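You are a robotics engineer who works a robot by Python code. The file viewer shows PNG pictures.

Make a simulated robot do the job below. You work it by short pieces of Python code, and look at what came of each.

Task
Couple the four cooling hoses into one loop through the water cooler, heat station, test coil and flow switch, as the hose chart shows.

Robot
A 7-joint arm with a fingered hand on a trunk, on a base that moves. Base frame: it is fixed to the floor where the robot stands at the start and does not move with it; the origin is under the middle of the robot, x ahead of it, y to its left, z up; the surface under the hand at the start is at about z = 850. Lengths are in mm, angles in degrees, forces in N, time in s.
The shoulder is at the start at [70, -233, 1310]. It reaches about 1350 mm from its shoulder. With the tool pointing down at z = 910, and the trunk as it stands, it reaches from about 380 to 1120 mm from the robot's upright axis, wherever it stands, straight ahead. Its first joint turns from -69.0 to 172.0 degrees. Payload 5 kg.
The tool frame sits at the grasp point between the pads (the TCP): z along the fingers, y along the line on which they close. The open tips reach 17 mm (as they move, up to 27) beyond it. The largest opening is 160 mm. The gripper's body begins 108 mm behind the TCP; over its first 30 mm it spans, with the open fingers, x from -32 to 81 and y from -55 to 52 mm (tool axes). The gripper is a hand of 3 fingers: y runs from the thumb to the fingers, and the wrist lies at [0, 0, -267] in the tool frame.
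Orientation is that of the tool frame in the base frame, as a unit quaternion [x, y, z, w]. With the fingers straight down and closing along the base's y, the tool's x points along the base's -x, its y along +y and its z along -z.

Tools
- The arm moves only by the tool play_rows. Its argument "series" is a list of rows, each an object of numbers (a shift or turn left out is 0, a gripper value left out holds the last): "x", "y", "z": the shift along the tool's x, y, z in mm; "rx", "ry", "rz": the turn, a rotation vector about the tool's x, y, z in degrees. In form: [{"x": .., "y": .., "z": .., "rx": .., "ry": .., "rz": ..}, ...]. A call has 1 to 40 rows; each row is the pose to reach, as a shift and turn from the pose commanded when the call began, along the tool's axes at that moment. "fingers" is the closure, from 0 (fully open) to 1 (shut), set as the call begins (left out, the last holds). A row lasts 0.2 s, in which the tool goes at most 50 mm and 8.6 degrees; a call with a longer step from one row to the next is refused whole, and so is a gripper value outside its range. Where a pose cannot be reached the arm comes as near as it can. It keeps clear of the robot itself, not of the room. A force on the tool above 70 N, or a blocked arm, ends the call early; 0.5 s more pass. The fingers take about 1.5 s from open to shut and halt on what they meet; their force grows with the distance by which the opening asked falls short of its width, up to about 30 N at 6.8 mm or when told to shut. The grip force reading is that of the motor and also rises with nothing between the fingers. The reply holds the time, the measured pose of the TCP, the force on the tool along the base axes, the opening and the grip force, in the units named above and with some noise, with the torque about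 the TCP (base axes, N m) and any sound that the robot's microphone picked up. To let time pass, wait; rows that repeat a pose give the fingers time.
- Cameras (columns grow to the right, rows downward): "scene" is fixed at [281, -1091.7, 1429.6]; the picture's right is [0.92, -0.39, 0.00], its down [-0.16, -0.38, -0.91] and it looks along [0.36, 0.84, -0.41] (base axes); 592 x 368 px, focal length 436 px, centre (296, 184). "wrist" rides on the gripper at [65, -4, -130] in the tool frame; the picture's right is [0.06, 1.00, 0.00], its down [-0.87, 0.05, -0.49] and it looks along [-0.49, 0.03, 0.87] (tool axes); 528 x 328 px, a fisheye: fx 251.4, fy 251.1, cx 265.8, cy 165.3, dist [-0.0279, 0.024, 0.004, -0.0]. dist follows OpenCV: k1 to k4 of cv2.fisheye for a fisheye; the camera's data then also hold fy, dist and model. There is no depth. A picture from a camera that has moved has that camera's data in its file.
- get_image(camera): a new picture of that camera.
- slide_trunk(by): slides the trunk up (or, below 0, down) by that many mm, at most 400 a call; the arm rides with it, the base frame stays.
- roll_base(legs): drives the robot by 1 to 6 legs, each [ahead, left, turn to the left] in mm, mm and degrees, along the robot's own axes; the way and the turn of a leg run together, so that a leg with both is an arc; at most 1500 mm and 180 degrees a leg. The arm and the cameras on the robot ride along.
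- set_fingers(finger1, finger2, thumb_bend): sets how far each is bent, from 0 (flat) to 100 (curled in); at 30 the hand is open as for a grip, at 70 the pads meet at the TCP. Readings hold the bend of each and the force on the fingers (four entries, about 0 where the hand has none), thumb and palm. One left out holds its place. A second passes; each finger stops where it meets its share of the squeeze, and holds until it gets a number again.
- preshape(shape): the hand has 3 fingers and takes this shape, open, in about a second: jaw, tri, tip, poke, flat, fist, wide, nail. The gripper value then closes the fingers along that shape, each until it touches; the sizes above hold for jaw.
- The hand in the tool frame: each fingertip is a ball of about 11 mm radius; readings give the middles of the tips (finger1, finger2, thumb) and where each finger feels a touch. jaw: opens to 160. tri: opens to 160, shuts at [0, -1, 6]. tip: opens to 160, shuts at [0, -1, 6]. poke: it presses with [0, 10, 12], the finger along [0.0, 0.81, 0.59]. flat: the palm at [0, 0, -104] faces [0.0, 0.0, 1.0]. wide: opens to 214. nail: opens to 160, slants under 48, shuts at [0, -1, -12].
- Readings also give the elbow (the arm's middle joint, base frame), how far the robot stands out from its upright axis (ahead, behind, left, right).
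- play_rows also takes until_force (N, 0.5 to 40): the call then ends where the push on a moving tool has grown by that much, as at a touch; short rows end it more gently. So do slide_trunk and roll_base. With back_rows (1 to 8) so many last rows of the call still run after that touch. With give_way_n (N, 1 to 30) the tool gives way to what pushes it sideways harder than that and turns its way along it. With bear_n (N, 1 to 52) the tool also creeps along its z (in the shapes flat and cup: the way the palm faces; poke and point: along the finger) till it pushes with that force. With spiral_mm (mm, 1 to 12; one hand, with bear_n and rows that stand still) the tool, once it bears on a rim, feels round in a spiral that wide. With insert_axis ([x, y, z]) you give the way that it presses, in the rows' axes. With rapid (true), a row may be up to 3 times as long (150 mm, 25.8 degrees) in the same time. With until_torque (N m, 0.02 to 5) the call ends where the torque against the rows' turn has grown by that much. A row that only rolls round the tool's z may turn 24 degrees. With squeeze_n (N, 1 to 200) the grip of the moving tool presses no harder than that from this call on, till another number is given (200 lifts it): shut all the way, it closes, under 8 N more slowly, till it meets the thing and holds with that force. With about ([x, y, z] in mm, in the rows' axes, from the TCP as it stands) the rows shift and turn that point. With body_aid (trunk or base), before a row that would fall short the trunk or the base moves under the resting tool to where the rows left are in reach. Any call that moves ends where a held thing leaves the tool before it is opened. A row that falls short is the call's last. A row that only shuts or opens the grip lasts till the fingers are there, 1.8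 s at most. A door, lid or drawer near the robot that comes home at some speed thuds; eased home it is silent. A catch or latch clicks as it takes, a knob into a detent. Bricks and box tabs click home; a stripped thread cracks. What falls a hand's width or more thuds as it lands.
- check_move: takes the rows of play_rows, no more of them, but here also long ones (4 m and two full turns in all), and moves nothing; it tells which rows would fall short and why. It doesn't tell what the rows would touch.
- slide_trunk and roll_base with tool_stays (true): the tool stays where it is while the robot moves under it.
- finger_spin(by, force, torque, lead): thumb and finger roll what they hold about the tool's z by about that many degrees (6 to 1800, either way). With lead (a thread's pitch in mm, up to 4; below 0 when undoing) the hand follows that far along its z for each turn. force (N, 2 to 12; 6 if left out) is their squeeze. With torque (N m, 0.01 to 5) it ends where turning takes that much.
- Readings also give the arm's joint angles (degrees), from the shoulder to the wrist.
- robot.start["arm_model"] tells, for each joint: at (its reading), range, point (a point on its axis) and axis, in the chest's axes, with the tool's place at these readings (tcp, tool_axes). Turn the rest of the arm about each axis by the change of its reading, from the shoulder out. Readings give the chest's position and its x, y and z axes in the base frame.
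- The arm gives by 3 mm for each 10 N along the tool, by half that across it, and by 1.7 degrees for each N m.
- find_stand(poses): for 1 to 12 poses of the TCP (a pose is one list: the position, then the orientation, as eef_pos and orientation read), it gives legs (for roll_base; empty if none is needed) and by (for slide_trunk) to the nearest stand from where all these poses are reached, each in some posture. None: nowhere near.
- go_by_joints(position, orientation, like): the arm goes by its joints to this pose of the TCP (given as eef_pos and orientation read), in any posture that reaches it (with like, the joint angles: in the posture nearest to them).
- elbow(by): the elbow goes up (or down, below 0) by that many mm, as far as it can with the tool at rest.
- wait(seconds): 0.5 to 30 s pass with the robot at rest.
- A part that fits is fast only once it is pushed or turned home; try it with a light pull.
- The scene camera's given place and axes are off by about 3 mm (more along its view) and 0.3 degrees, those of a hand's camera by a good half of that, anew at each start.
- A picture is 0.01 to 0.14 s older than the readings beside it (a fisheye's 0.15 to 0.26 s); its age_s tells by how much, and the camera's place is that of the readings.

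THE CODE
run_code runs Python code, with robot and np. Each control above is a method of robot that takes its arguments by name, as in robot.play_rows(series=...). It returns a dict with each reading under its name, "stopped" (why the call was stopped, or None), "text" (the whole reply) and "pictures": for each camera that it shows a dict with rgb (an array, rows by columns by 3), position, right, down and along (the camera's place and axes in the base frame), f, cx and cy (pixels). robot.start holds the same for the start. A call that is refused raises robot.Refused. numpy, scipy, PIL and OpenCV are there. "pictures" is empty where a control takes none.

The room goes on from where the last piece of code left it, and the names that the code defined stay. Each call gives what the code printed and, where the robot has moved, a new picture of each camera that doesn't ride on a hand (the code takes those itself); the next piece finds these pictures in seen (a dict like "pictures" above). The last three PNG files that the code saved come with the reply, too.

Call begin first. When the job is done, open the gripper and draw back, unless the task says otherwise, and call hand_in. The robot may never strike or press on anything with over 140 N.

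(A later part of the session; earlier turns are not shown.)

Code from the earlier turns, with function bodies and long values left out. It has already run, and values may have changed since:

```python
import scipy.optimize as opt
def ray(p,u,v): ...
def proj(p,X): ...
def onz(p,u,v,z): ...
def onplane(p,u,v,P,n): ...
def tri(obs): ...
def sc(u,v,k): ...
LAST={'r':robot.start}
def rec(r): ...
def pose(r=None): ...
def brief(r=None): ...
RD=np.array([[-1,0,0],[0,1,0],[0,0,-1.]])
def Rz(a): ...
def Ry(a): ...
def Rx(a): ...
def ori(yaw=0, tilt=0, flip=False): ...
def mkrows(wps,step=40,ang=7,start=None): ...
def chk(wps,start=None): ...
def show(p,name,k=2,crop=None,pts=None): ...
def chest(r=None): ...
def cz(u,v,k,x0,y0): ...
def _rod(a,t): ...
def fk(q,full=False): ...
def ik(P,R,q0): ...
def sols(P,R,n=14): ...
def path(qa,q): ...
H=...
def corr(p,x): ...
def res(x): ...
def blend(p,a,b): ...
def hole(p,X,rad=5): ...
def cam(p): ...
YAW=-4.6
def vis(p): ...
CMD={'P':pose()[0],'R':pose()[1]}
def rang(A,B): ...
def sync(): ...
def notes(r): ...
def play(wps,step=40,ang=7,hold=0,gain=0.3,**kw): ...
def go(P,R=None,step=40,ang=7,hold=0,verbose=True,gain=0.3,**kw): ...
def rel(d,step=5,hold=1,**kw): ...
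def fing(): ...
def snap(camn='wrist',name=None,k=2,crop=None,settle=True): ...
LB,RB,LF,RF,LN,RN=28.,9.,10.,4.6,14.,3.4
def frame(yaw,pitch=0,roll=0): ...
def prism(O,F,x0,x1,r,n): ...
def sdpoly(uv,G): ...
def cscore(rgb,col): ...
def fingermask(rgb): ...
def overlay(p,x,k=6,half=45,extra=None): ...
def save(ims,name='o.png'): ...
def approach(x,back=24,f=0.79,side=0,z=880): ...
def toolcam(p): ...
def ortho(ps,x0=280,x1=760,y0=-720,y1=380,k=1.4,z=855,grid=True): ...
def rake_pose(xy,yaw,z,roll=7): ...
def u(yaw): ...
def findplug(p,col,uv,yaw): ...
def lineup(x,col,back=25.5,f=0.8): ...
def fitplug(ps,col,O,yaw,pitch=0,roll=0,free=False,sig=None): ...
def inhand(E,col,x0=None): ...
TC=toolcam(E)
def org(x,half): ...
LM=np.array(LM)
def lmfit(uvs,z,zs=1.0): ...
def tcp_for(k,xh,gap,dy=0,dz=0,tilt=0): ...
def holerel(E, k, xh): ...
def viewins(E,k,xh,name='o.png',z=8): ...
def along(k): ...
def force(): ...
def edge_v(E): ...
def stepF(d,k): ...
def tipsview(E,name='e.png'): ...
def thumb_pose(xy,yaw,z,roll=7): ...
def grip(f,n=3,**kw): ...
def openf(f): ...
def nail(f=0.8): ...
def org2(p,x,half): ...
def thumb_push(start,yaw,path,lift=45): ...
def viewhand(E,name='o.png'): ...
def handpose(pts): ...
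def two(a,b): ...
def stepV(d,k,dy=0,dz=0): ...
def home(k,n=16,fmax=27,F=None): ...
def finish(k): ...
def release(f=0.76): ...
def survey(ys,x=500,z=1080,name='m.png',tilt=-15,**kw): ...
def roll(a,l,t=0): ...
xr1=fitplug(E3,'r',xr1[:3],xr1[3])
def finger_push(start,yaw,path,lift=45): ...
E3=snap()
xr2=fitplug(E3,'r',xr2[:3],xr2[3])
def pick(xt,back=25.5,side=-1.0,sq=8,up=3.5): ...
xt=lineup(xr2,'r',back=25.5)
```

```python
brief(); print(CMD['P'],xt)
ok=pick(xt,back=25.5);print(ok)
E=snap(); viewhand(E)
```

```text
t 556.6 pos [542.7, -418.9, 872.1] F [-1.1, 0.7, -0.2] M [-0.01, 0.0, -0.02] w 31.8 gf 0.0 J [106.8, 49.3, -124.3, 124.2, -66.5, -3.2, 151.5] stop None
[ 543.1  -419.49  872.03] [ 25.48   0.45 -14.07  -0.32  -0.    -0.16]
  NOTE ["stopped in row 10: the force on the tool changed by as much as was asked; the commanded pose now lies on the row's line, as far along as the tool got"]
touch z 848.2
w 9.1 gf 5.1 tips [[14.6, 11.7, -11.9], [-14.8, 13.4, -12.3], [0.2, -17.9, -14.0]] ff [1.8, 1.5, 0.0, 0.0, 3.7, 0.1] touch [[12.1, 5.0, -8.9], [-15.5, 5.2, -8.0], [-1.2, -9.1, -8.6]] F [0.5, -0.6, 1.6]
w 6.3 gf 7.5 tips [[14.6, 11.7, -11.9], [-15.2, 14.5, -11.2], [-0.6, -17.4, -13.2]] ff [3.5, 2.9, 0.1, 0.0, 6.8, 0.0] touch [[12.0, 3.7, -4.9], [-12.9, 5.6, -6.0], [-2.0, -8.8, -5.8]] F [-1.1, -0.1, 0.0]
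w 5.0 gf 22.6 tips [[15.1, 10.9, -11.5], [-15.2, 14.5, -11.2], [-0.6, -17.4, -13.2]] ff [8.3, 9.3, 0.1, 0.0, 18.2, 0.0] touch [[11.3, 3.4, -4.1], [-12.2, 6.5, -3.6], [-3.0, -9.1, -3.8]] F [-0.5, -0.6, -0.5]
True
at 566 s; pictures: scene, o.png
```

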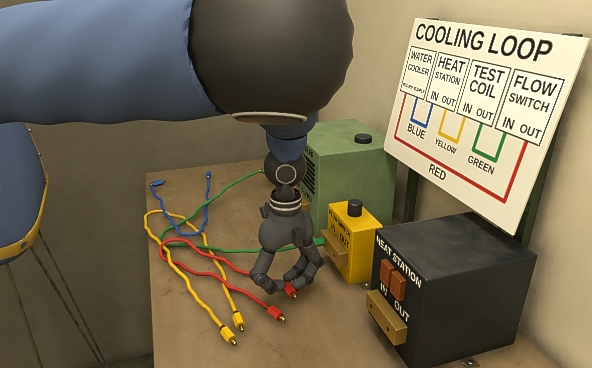

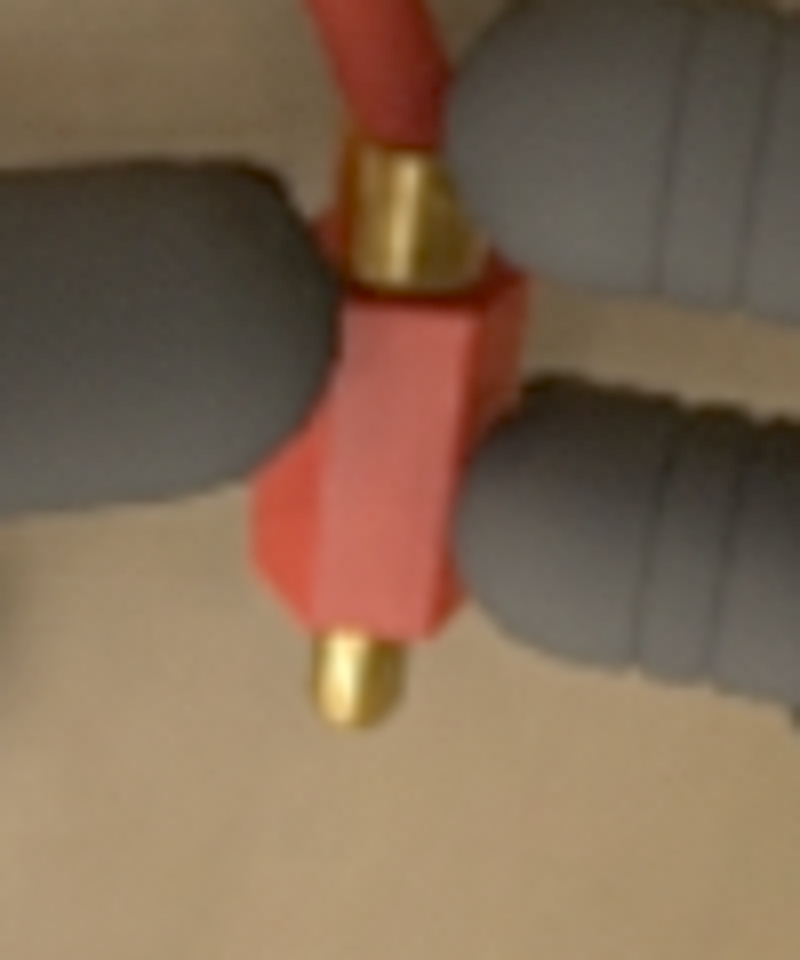

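```python
go([560,-390,960],ori(-55),step=10,ang=4,verbose=False); S1=snap('scene')
go([610,-250,965],ori(-25),step=10,ang=4,verbose=False); fing(); S2=snap('scene')
go([622,-100,945],ori(YAW),step=10,ang=4,verbose=False)
go([624,-75,908],ori(YAW,3),step=8,hold=1); fing()
E=snap(); viewhand(E); S3=snap('scene')
save([show(s,None,2,(130,130,400,368)) for s in (S1,S2,S3)],'s.png')
```

```text
w 4.6 gf 21.9 tips [[14.5, 10.5, -11.3], [-15.2, 14.5, -11.2], [-0.6, -17.4, -13.2]] ff [9.5, 11.2, 0.0, 0.0, 21.1, 0.0] touch [[11.1, 4.3, -3.2], [-11.9, 7.2, -3.4], [-1.7, -9.2, -4.4]] F [-0.9, -0.3, -0.2]
t 578.0 pos [623.9, -75.2, 909.0] F [-0.4, 0.2, -0.7] M [-0.02, -0.01, -0.01] w 4.6 gf 22.2 J [105.8, 12.6, -115.9, 107.6, -64.6, 4.8, 97.6] stop None
w 4.6 gf 22.2 tips [[14.5, 10.5, -11.3], [-15.2, 14.5, -11.2], [-0.6, -17.4, -13.2]] ff [9.5, 11.4, 0.0, 0.0, 21.4, 0.0] touch [[11.4, 4.0, -4.1], [-12.5, 7.0, -4.7], [-1.9, -8.3, -5.1]] F [-0.4, 0.2, -0.7]
at 578 s; pictures: scene, o.png, s.png
```

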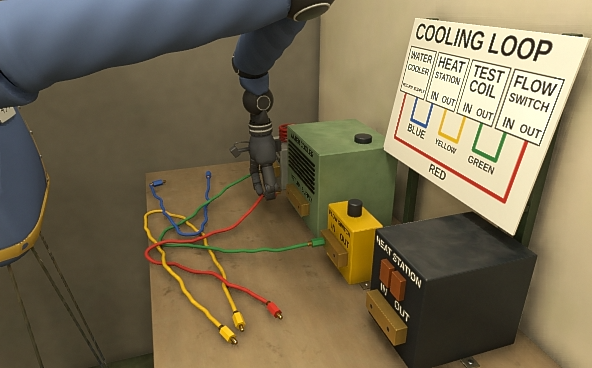

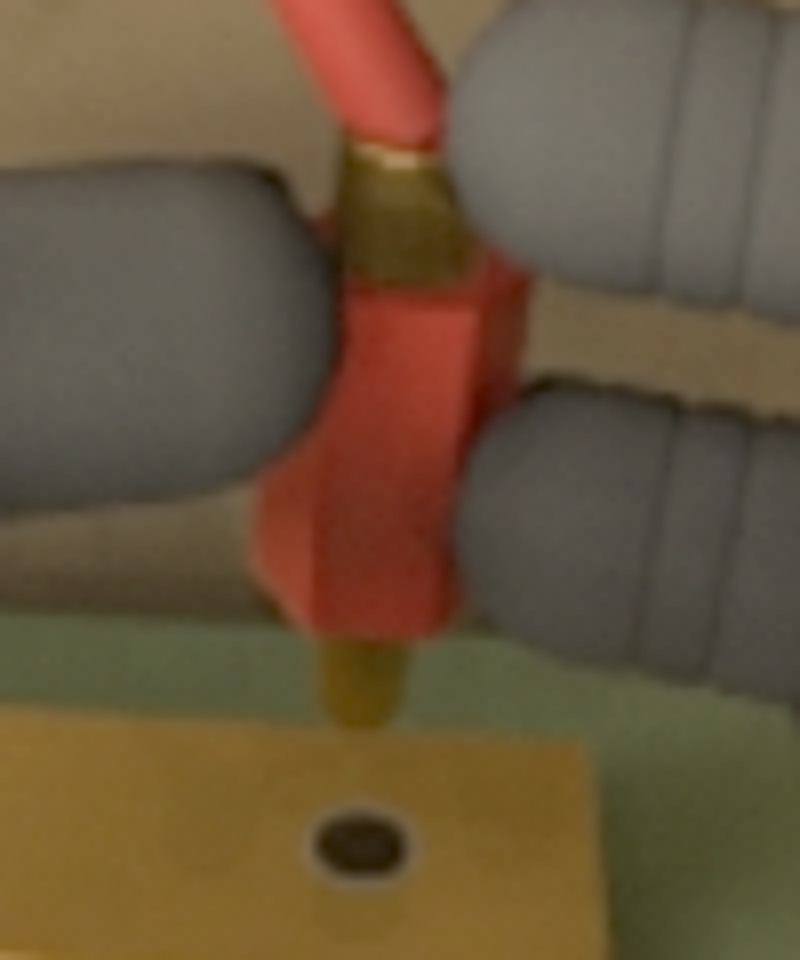

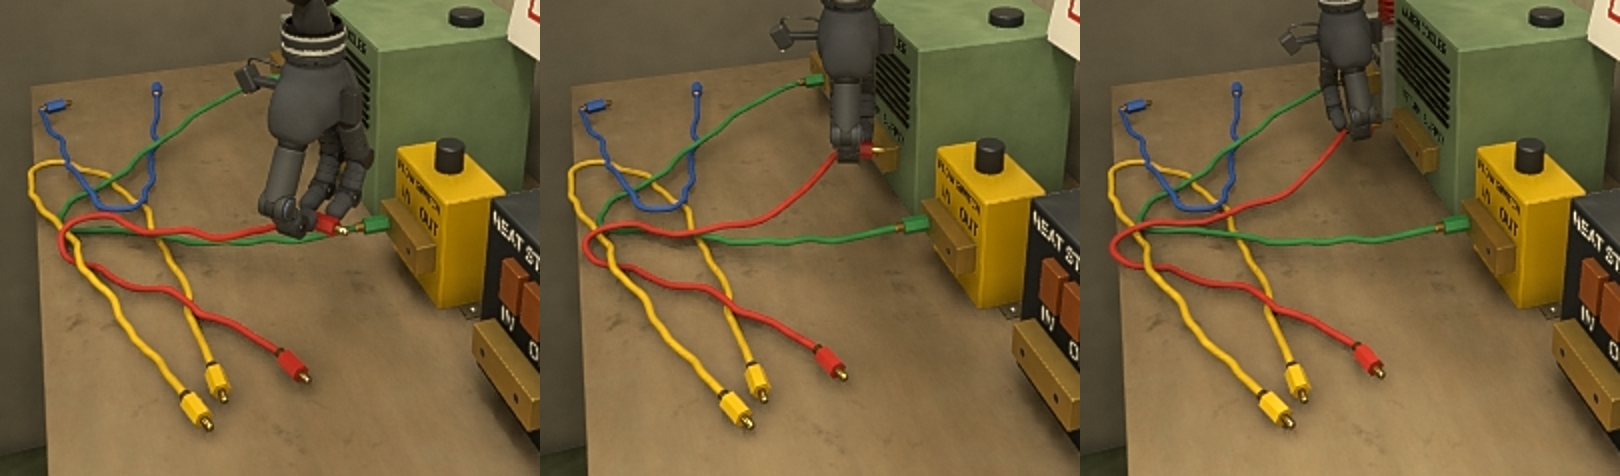

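```python
def lmfit(uvs,z,zs=1.0):
    def rs(x):
        F=frame(x[3],x[4]); L=LM.copy(); L[1:3,1]=x[5]
        return np.r_[((proj(TC,x[:3]+L@F.T)-uvs)/0.5).ravel(),((x[:3]-24*F[:,0])[2]-z)/zs,x[5]/3]
    s=opt.least_squares(rs,[25,0,z,0,0,0]); return np.r_[s.x[:5],0],s.fun
xh=handpose([(398,157),(410,305),(373,636),(358,735)])
P,R=tcp_for('RET',xh,6,tilt=2.5+xh[4]); go(P,R,step=5,ang=3,hold=2)
E=snap(); viewins(E,'RET',xh)
```

```text
touch [[ 10.97   4.2   -4.37]
 [-12.17   6.73  -3.8 ]
 [ -2.07  -8.87  -4.63]]
[27.02 -1.32  3.96 -0.82  0.5   0.  ] [ 0.7 -1.5 -1.3  1.5  1.3  0.3 -0.7 -0.3 -0.5  0.3]
t 581.3 pos [639.2, -75.3, 903.4] F [-0.2, -0.8, -1.4] M [0.01, 0.04, 0.0] w 4.6 gf 21.0 J [105.2, 12.3, -116.4, 105.1, -64.6, 5.5, 95.0] stop None
at 582 s; pictures: scene, o.png
```

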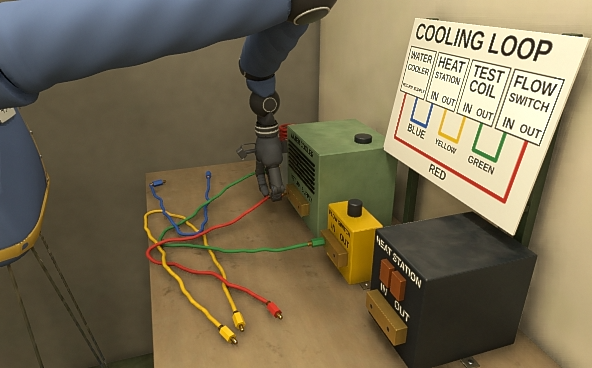

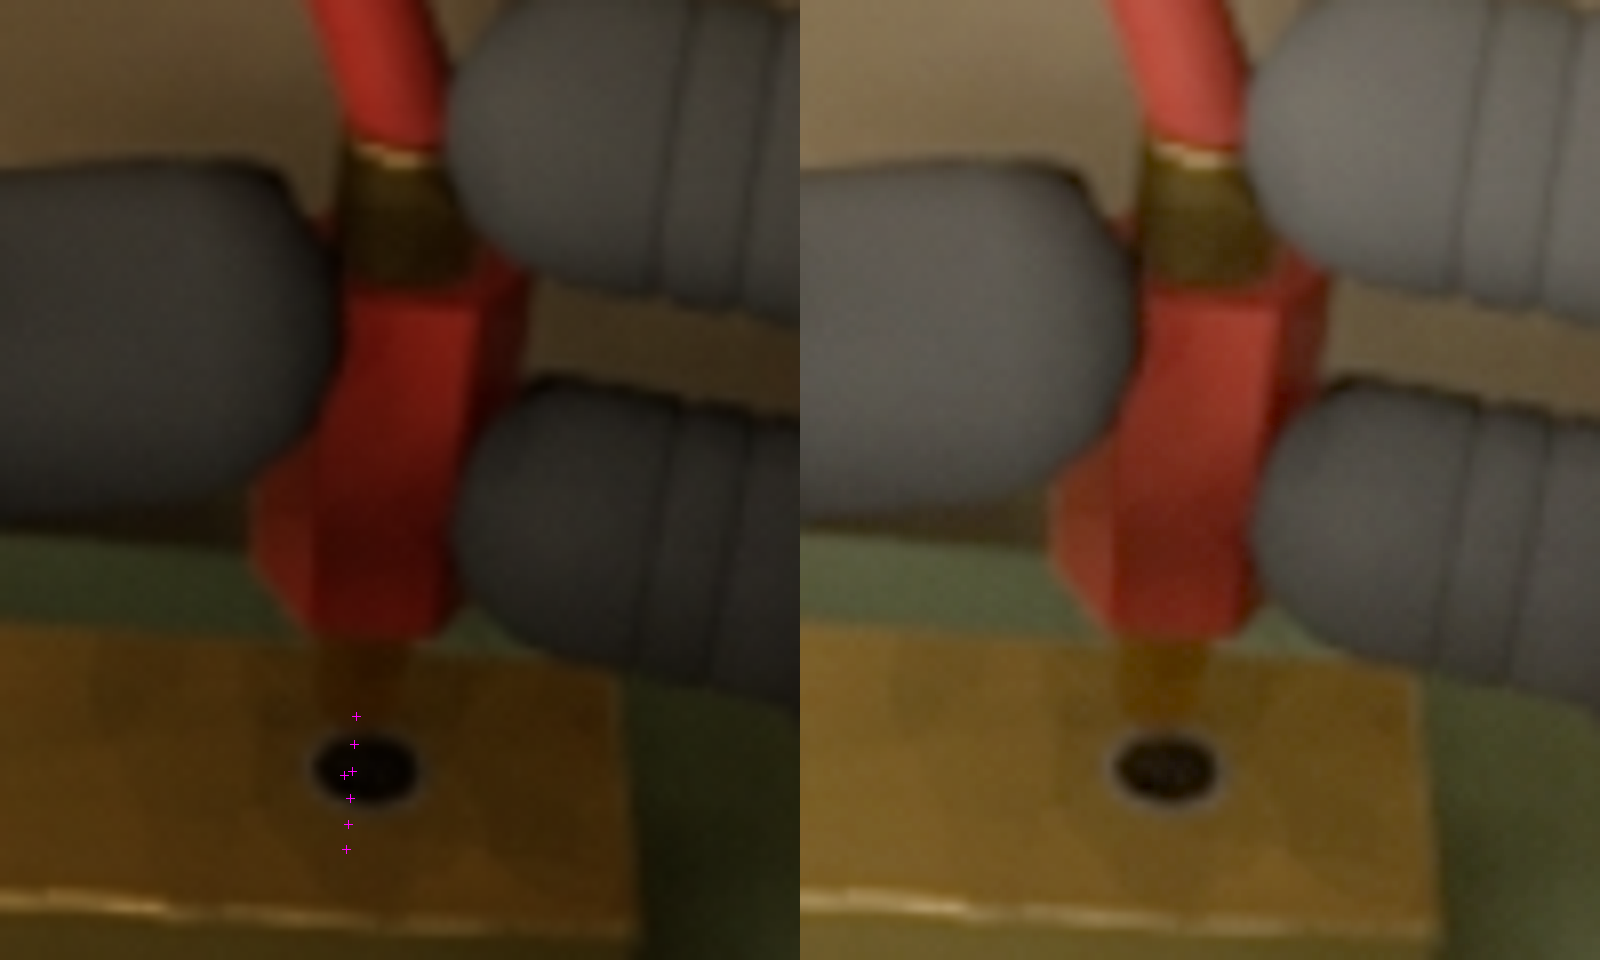

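```python
rel(0.6*u(YAW+90)+[0,0,0.8],step=1,verbose=False)
E0=snap()
r=rel(13*u(YAW),step=1,hold=1,until_force=4); F=force(); print(along('RET'),F); fing()
E=snap(); two(E0,E)
```

```text
NOTE ["stopped in row 14: the force on the tool changed by as much as was asked; the commanded pose now lies on the row's line, as far along as the tool got"]
t 586.1 pos [649.5, -77.3, 903.8] F [-0.4, 2.1, -0.2] M [-0.01, -0.02, 0.1] w 4.2 gf 22.3 J [105.4, 12.2, -116.9, 103.9, -64.1, 6.2, 93.7] stop stopped in row 14: the force on the tool changed by as much as was asked; the commanded pose now lies on the row's line, as far along as the tool got
[ 3.57 -0.28  0.55] [-1.09  1.78  0.15]
w 4.2 gf 22.7 tips [[14.5, 10.5, -11.3], [-15.2, 14.5, -11.2], [-0.4, -15.7, -13.5]] ff [10.0, 14.1, 0.0, 0.1, 21.3, 0.1] touch [[10.9, 4.3, -4.3], [-16.1, 7.2, -3.9], [-2.4, -7.9, -4.8]] F [-1.5, 1.9, 0.8]
at 587 s; pictures: scene, o.png
```

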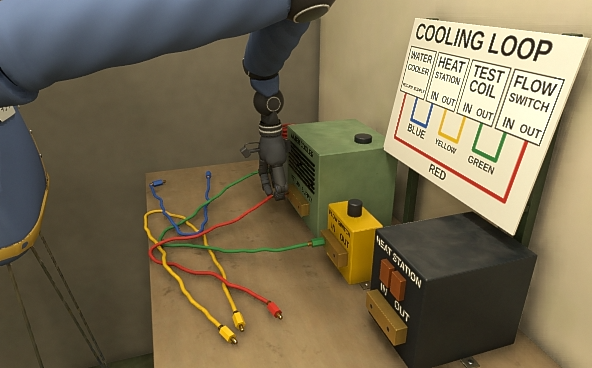

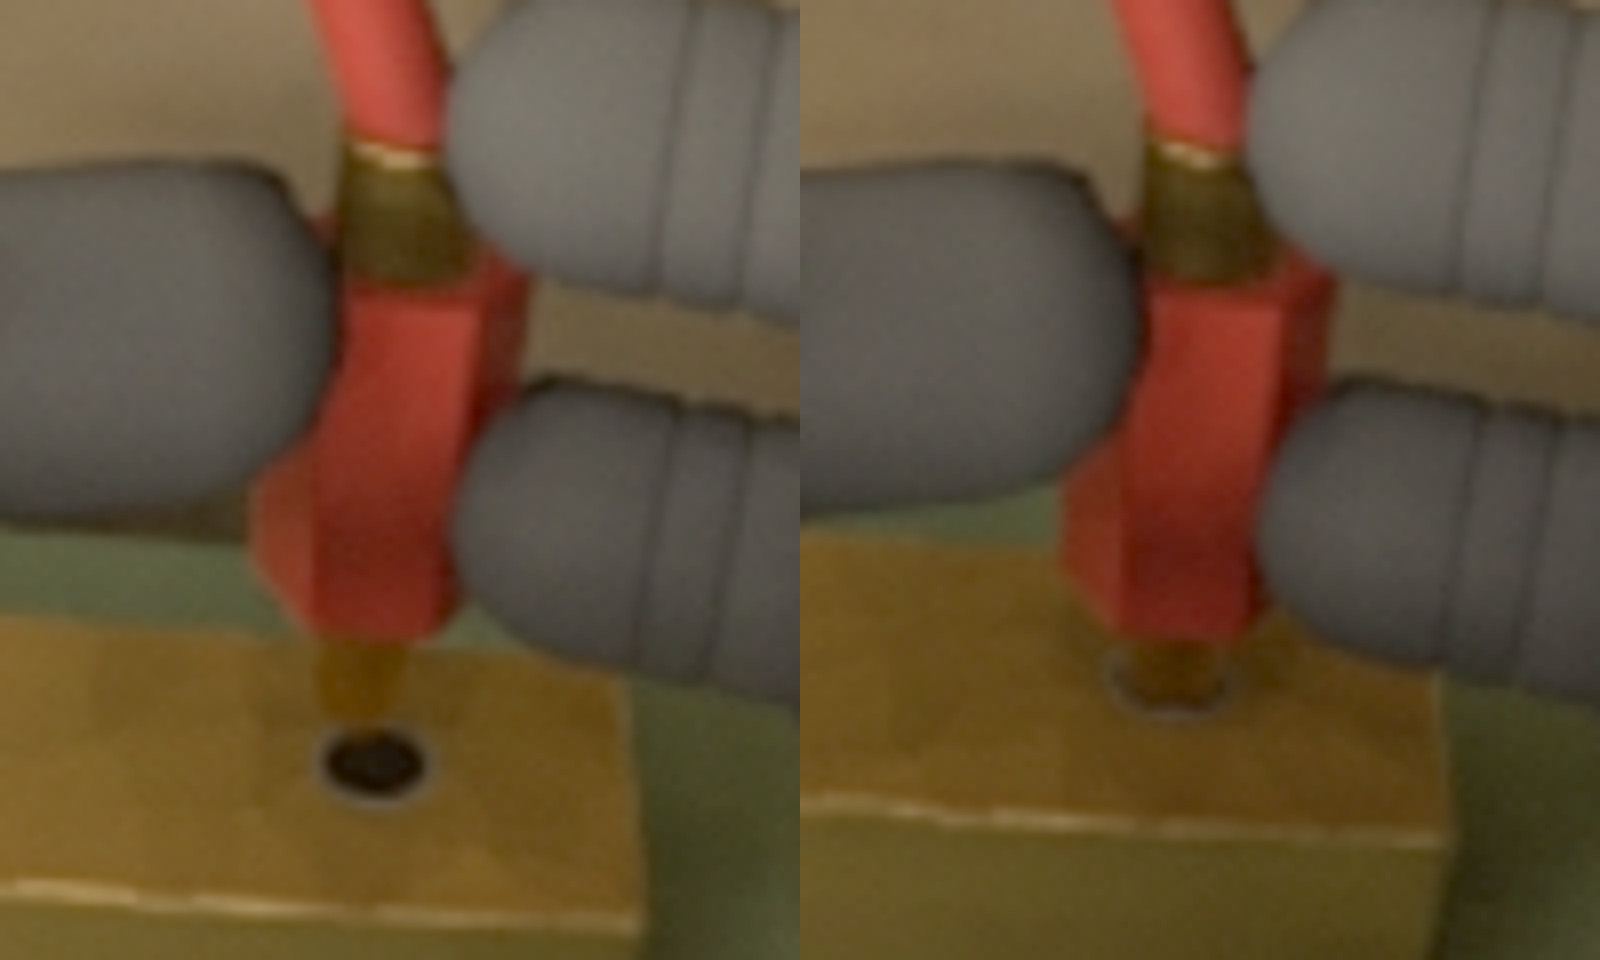

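```python
grip(1.0,3,squeeze_n=26)
ok=home('RET',F=F*1.5); print(ok); fing()
E0=E;E=snap();two(E0,E)
```

```text
+1.5 +0.5 +0.0 [ 3.75 -0.14  0.55] [-3.15  0.77  0.52] [-2.8, -4.5, -3.8] 4.1
+1.5 +0.0 +0.0 [3.02 0.14 0.37] [-6.04 -1.95  0.67] [-3.4, -4.0, -4.5] 3.4
+1.5 -0.4 +0.0 [ 6.65 -0.   -0.44] [-4.81 -1.59  0.92] [-3.4, -3.9, -3.8] 3.4
+1.5 -0.3 +0.0 [7.05 0.12 1.97] [-7.16 -0.22  0.77] [-3.1, -3.8, -4.3] 3.4
+1.5 +0.0 +0.0 [7.57 0.05 1.97] [-10.4    0.61   1.14] [-2.9, -3.7, -3.3] 3.4
+1.5 +0.0 +0.0 [9.11 0.8  2.38] [-14.33  -0.43   1.12] [-3.6, -4.0, -3.4] 3.4
+1.5 +0.0 +0.0 [9.32 0.62 0.78] [-15.92  -1.29   1.11] [-4.0, -5.2, -4.2] 3.4
+1.5 -0.3 +0.0 [9.83 0.56 0.78] [-18.53  -1.38   1.86] [-4.9, -4.4, -4.8] 3.7
  NOTE ['heard: snap']
+1.5 -0.3 +0.4 [12.16  0.24  1.78] [-13.08   0.33   0.65] [-4.7, -4.9, -5.0] 3.5
True
w 3.5 gf 25.9 tips [[14.5, 10.5, -11.3], [-15.2, 14.5, -11.2], [0.1, -16.2, -12.0]] ff [12.2, 15.4, 0.1, 0.0, 28.2, 0.0] touch [[12.1, 4.8, -4.7], [-16.0, 7.4, -4.9], [-2.6, -7.8, -5.0]] F [-12.1, 1.4, 0.2]
at 595 s; pictures: scene, o.png
```

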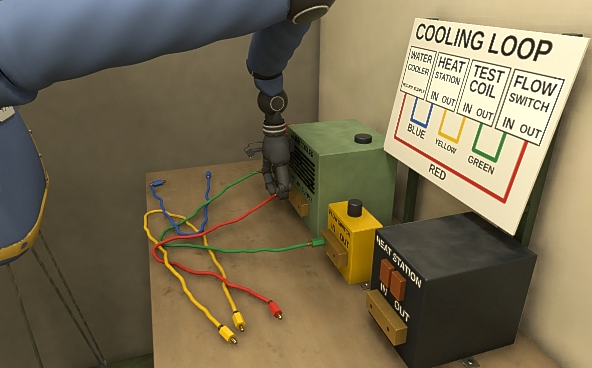

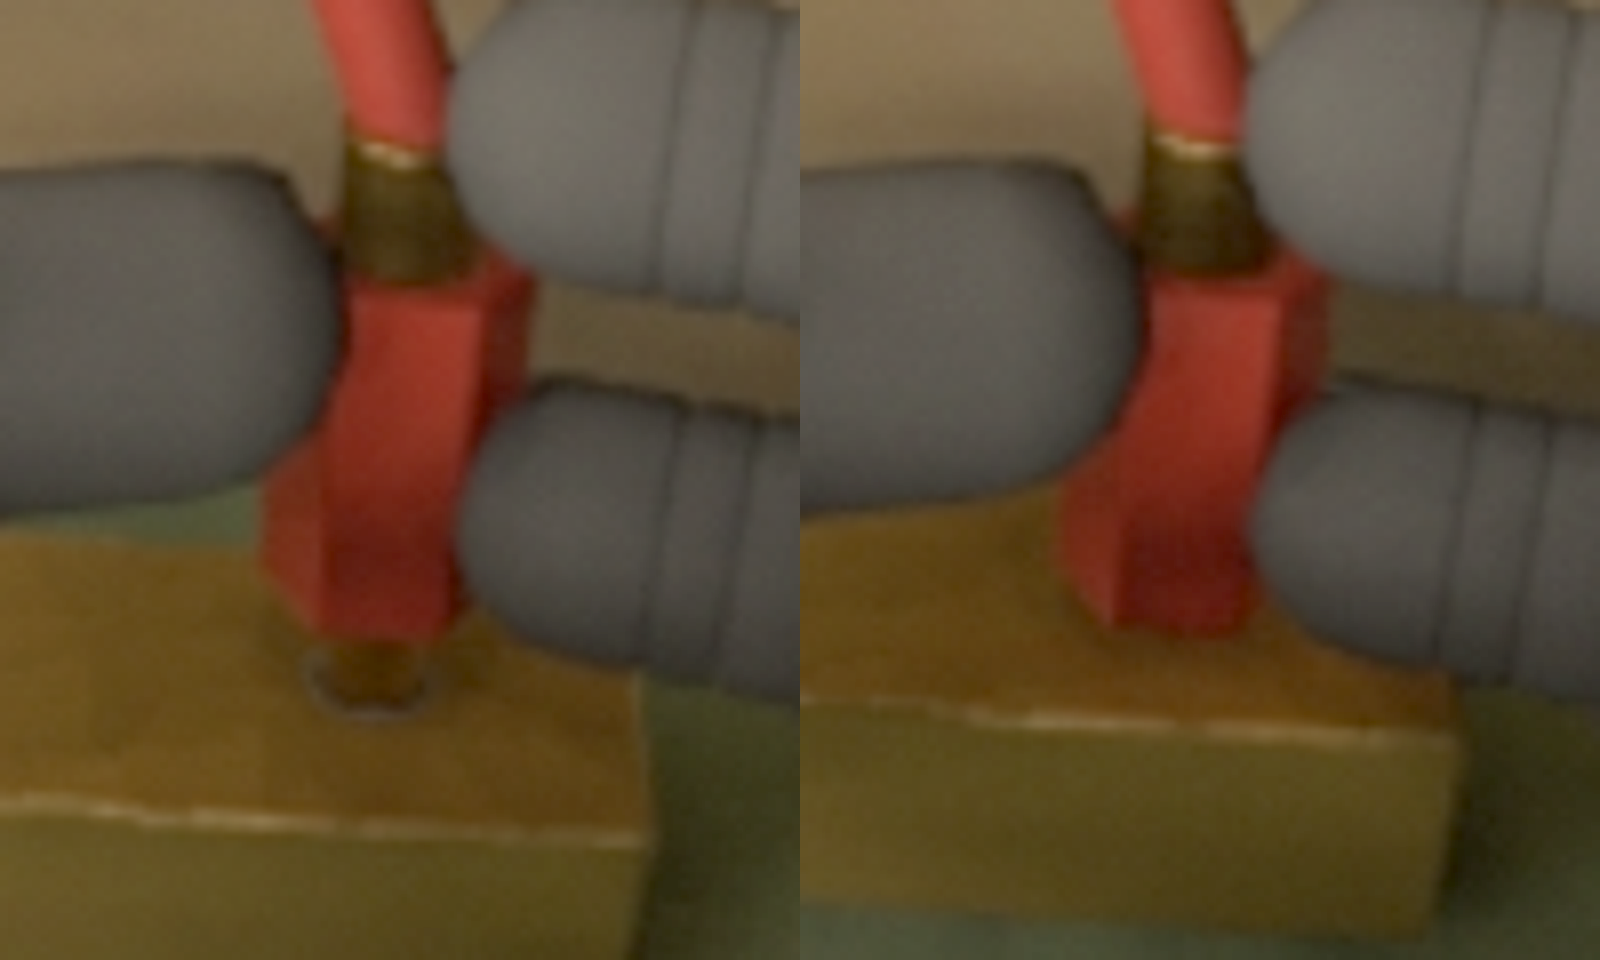

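```python
finish('RET'); release()
E1=snap()
go([560,-200,1000],ori(-20),verbose=False)
go([480,-420,950],ori(-60),hold=1)
E3=snap(); show(E1,'e1.png',2); show(E3,'e.png',3);
```

```text
+1.4 +0.0 +0.0 [12.68  0.07  1.77] [-14.08   1.71   0.54] [-5.0, -5.0, -4.6] 3.5
+1.4 +0.0 +0.0 [13.66  0.44  0.77] [-18.8   -0.82   1.84] [-5.1, -5.5, -5.0] 3.5
-1.8 +0.0 +0.0 [13.67  0.23  0.86] [-14.65   3.25   1.91] [-4.8, -5.4, -4.8] 3.5
-1.8 +0.0 +0.0 [13.57  0.21  0.95] [-9.61  3.76  1.12] [-5.1, -4.1, -5.2] 3.5
-1.8 +0.0 +0.0 [13.57  0.21  0.95] [-5.7   3.    0.23] [-4.3, -3.7, -5.2] 3.5
-1.8 +0.0 +0.0 [13.48  0.01  1.15] [1.02 3.48 0.13] [-4.6, -3.3, -4.5] 3.4
-1.8 +0.0 +0.0 [13.99 -0.15  2.45] [ 4.04  3.66 -1.55] [-4.1, -4.1, -3.7] 3.4
edge pushed/pulled 209.15 208.96 pull 4.039824326159176
+1.3 +0.0 +0.0 [13.91 -0.16  2.36] [ 4.45  3.88 -1.9 ] [-3.7, -3.6, -4.1] 3.4
+1.3 +0.0 +0.0 [14.   -0.05  2.36] [ 1.44  2.57 -0.52] [-3.2, -3.7, -3.6] 3.4
+1.3 +0.0 +0.0 [14.   -0.05  2.26] [-1.72  2.53  0.1 ] [-3.4, -4.2, -4.1] 3.4
w 38.9 gf 0.1 tips [[14.7, 30.0, -11.5], [-14.9, 29.4, -11.9], [0.2, -30.5, -13.1]] ff [0.0, 0.0, 0.0, 0.0, 0.0, 0.0] touch None F [-0.2, -1.4, -0.1]
t 607.4 pos [655.3, -78.4, 939.0] F [0.4, -0.6, -0.1] M [-0.02, 0.01, 0.03] w 38.9 gf 0.1 J [107.3, 12.7, -115.5, 103.7, -65.6, 8.6, 93.3] stop None
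t 608.6 pos [624.6, -77.7, 985.2] F [-0.3, 0.3, 0.0] M [0.01, -0.02, -0.01] w 38.9 gf 0.1 J [110.9, 13.8, -113.0, 108.8, -67.3, 10.6, 97.2] stop None
t 612.2 pos [479.6, -420.3, 949.3] F [0.5, -0.9, -0.2] M [-0.01, -0.02, -0.01] w 38.9 gf 0.1 J [113.4, 53.5, -120.7, 134.6, -72.6, 1.9, 137.7] stop None
at 613 s; pictures: scene, e1.png, e.png
```

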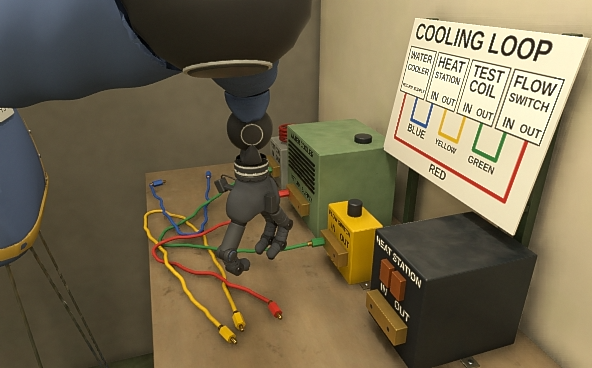

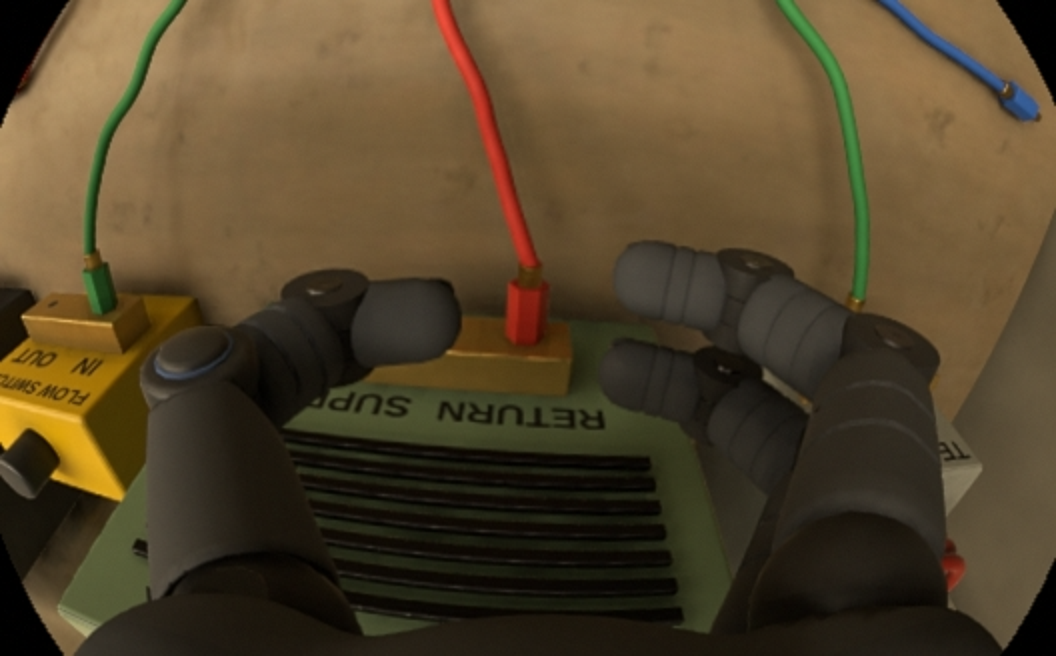

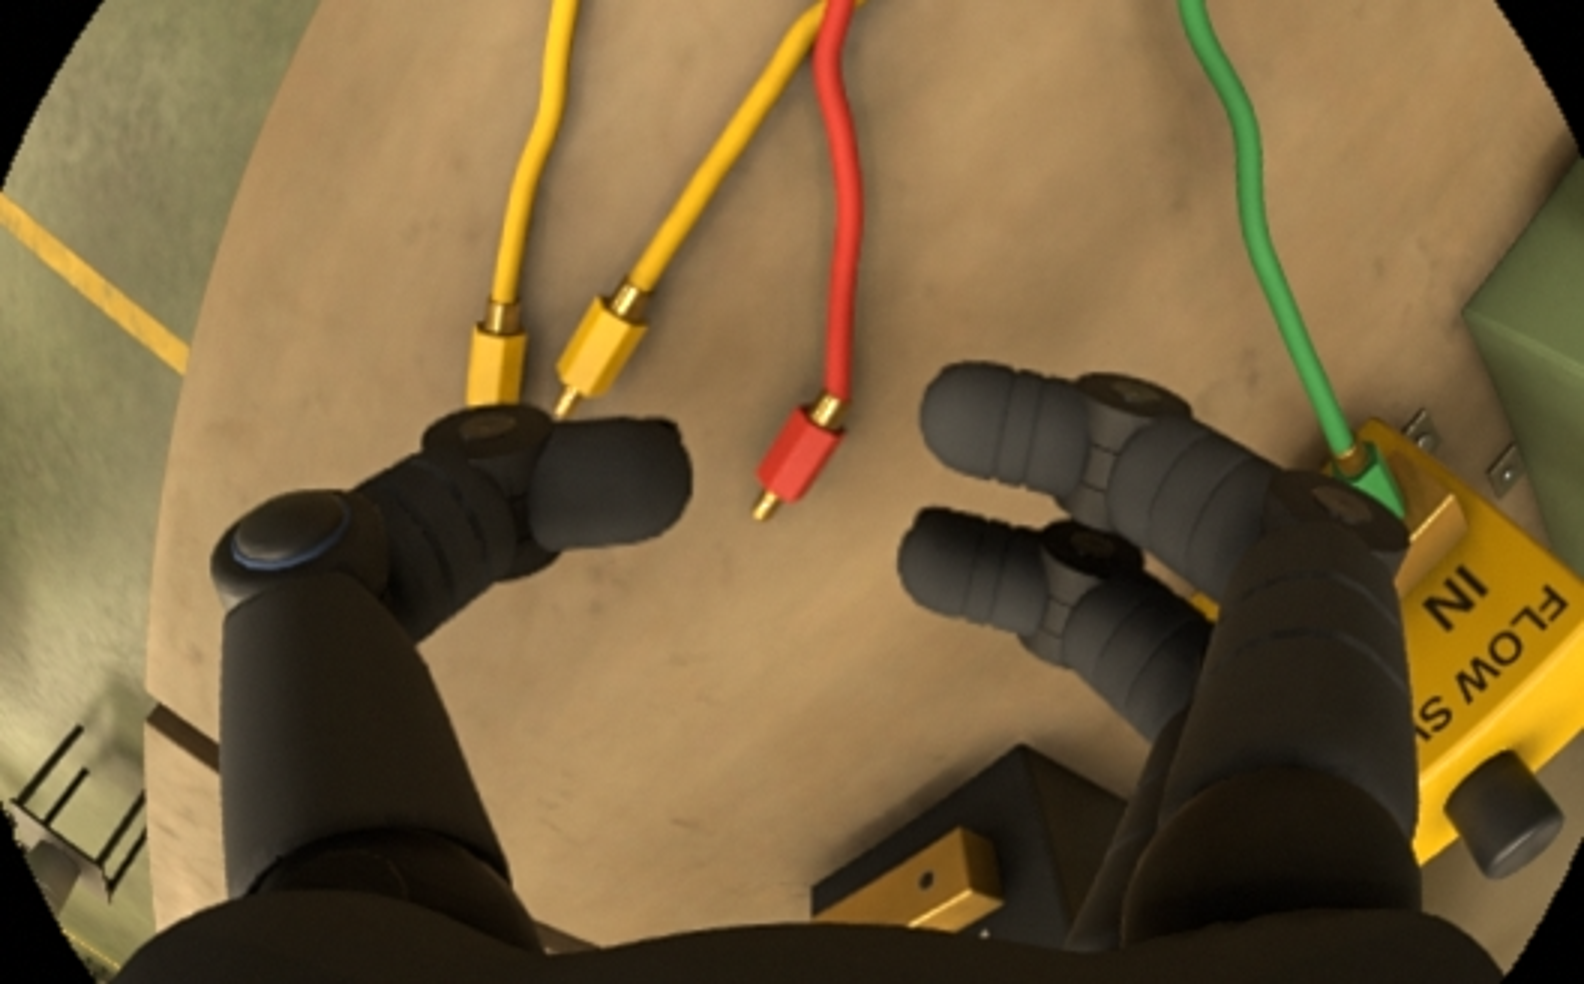

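```python
xr1=findplug(E3,'r',(778/3,492/3),-85);print(xr1)
xt=lineup(xr1,'r',back=25.5)
```

```text
[ 505.32 -471.68  858.    -87.12    0.      0.72]
t 616.5 pos [504.4, -447.5, 890.7] F [-0.3, 0.1, 0.6] M [-0.02, 0.03, 0.01] w 31.6 gf 0.0 J [108.7, 54.8, -123.4, 129.3, -69.5, -3.0, 157.8] stop None
[ 505.58 -473.    858.    -87.2    -0.     -0.04]
t 617.7 pos [503.3, -447.5, 873.1] F [-0.4, 0.0, 0.4] M [-0.04, 0.04, -0.02] w 31.6 gf 0.0 J [106.8, 54.7, -123.7, 128.7, -68.6, -4.7, 157.3] stop None
rel [ 25.35   0.83 -14.62  -0.02  -0.     0.13]
at 618 s; pictures: scene, o.png
```

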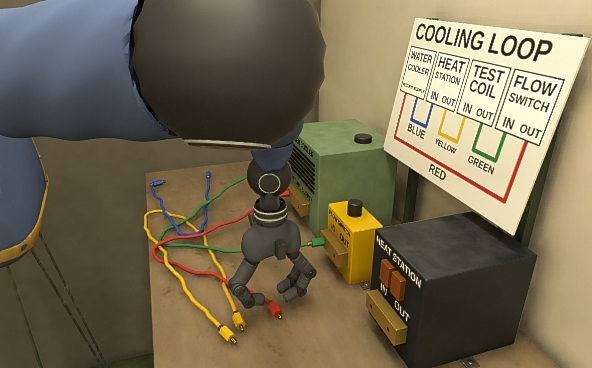

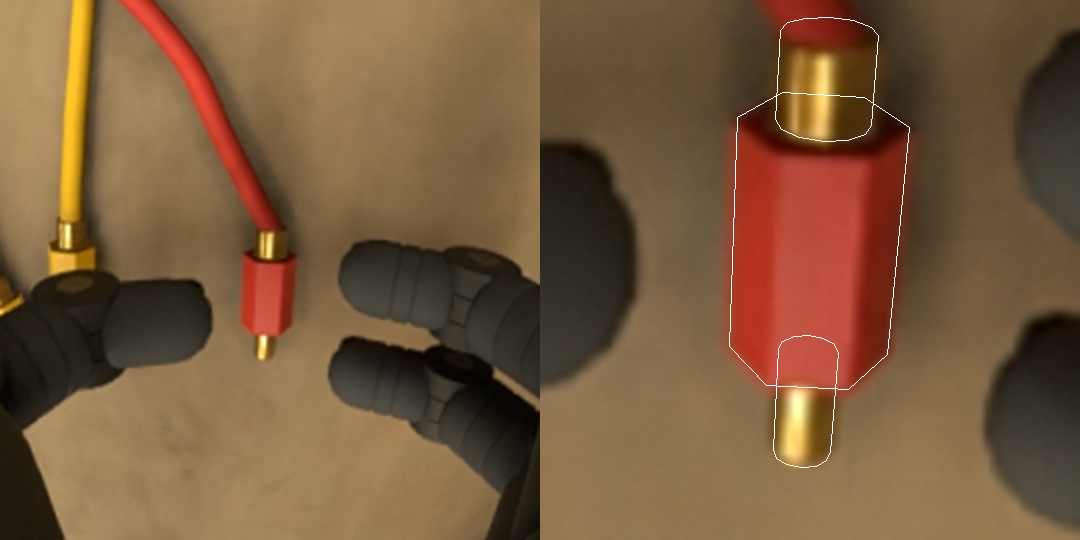

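```python
def tcp_for(k,xh,gap,dy=0,dz=0,tilt=0,roll=0):
    W=frame(YAW,tilt,roll)@frame(xh[3],xh[4]).T; tip=xh[:3]+LN*frame(*xh[3:])[:,0]
    return H[k]-gap*u(YAW)+dy*u(YAW+90)+[0,0,dz]-W@tip, W@RD
ok=pick(xt,back=25.5);print(ok)
if ok:
    xh=np.array([26.5,-1.3,4,-0.8,0,0])
    P,R=tcp_for('fOUT',xh,25,tilt=1.5,roll=8)
    go([545,-450,906],ori(-40),step=10,ang=4,verbose=False)
    go([575,-420,906],R,step=10,ang=4,verbose=False)
    go(P,R,step=6,hold=1); fing()
    E=snap(); viewhand(E)
```

```text
NOTE ["stopped in row 10: the force on the tool changed by as much as was asked; the commanded pose now lies on the row's line, as far along as the tool got"]
touch z 849.5
w 9.3 gf 5.0 tips [[15.0, 12.8, -11.4], [-14.8, 13.9, -12.0], [-0.4, -18.0, -14.2]] ff [1.2, 2.2, 0.0, 0.0, 3.4, 0.1] touch [[12.1, 4.8, -8.4], [-14.4, 5.5, -6.6], [-1.9, -9.6, -7.8]] F [0.0, -0.8, 1.4]
w 7.1 gf 8.0 tips [[15.5, 12.2, -12.9], [-14.8, 12.6, -12.3], [0.0, -17.8, -13.0]] ff [2.7, 3.6, 0.0, 0.0, 6.9, 0.0] touch [[12.7, 3.9, -5.5], [-11.7, 4.5, -6.1], [-3.0, -10.0, -6.1]] F [0.1, 0.5, -0.5]
w 5.0 gf 21.7 tips [[14.6, 11.5, -12.5], [-15.4, 13.6, -10.7], [-0.2, -17.4, -12.2]] ff [7.6, 9.1, 0.0, 0.1, 17.0, 0.0] touch [[12.5, 4.2, -4.4], [-12.0, 5.2, -5.1], [-4.1, -8.7, -4.0]] F [-0.8, 0.1, -0.1]
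True
t 634.2 pos [595.7, -396.8, 906.6] F [-0.4, 0.4, -0.3] M [-0.04, 0.0, -0.01] w 4.7 gf 21.9 J [108.5, 51.0, -122.1, 120.1, -61.3, 2.3, 69.9] stop None
w 4.7 gf 21.9 tips [[14.6, 11.5, -12.5], [-15.4, 13.6, -10.7], [-0.2, -17.4, -12.2]] ff [7.0, 11.9, 0.1, 0.0, 21.1, 0.0] touch [[12.7, 3.9, -5.0], [-11.3, 6.2, -5.1], [-4.0, -9.1, -3.4]] F [-0.4, 0.4, -0.3]
at 635 s; pictures: scene, o.png
```

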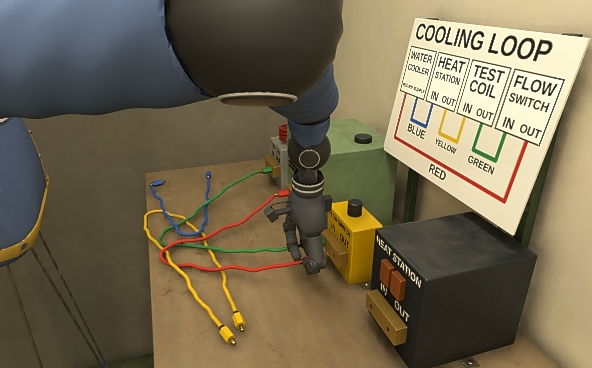

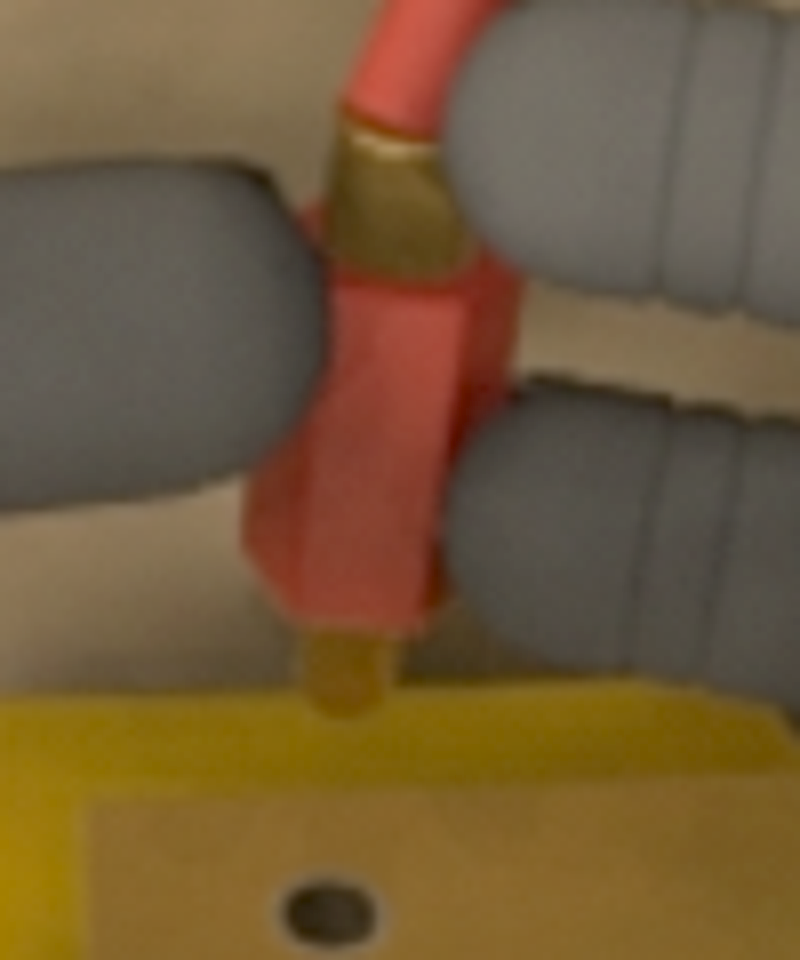

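```python
xh=handpose([(394,143),(396,297),(360,630),(343,720)])
P,R=tcp_for('fOUT',xh,6,dz=0.8,tilt=1.0,roll=8); go(P,R,step=5,ang=3,hold=2)
E=snap(); viewins(E,'fOUT',xh); fing()
```

```text
touch [[ 13.3    3.8   -5.2 ]
 [-12.2    5.9   -4.83]
 [ -3.8   -8.83  -4.03]]
[25.66 -2.27  4.36 -1.63 -0.64  0.  ] [ 0.4 -0.7 -0.7  1.1  0.7 -0.8 -0.4  0.4 -0.1  0.3]
t 637.8 pos [614.6, -398.1, 905.3] F [-0.4, 1.1, 0.1] M [0.01, -0.03, -0.03] w 4.7 gf 22.4 J [108.2, 50.3, -121.7, 117.6, -61.3, 3.1, 67.6] stop None
w 4.7 gf 21.6 tips [[14.6, 11.5, -12.5], [-15.4, 13.6, -10.7], [-0.2, -17.4, -12.2]] ff [6.8, 12.0, 0.1, 0.1, 21.1, 0.0] touch [[13.3, 4.7, -4.8], [-11.7, 5.9, -4.7], [-4.5, -9.5, -4.0]] F [-0.8, 1.2, -1.1]
at 638 s; pictures: scene, o.png
```

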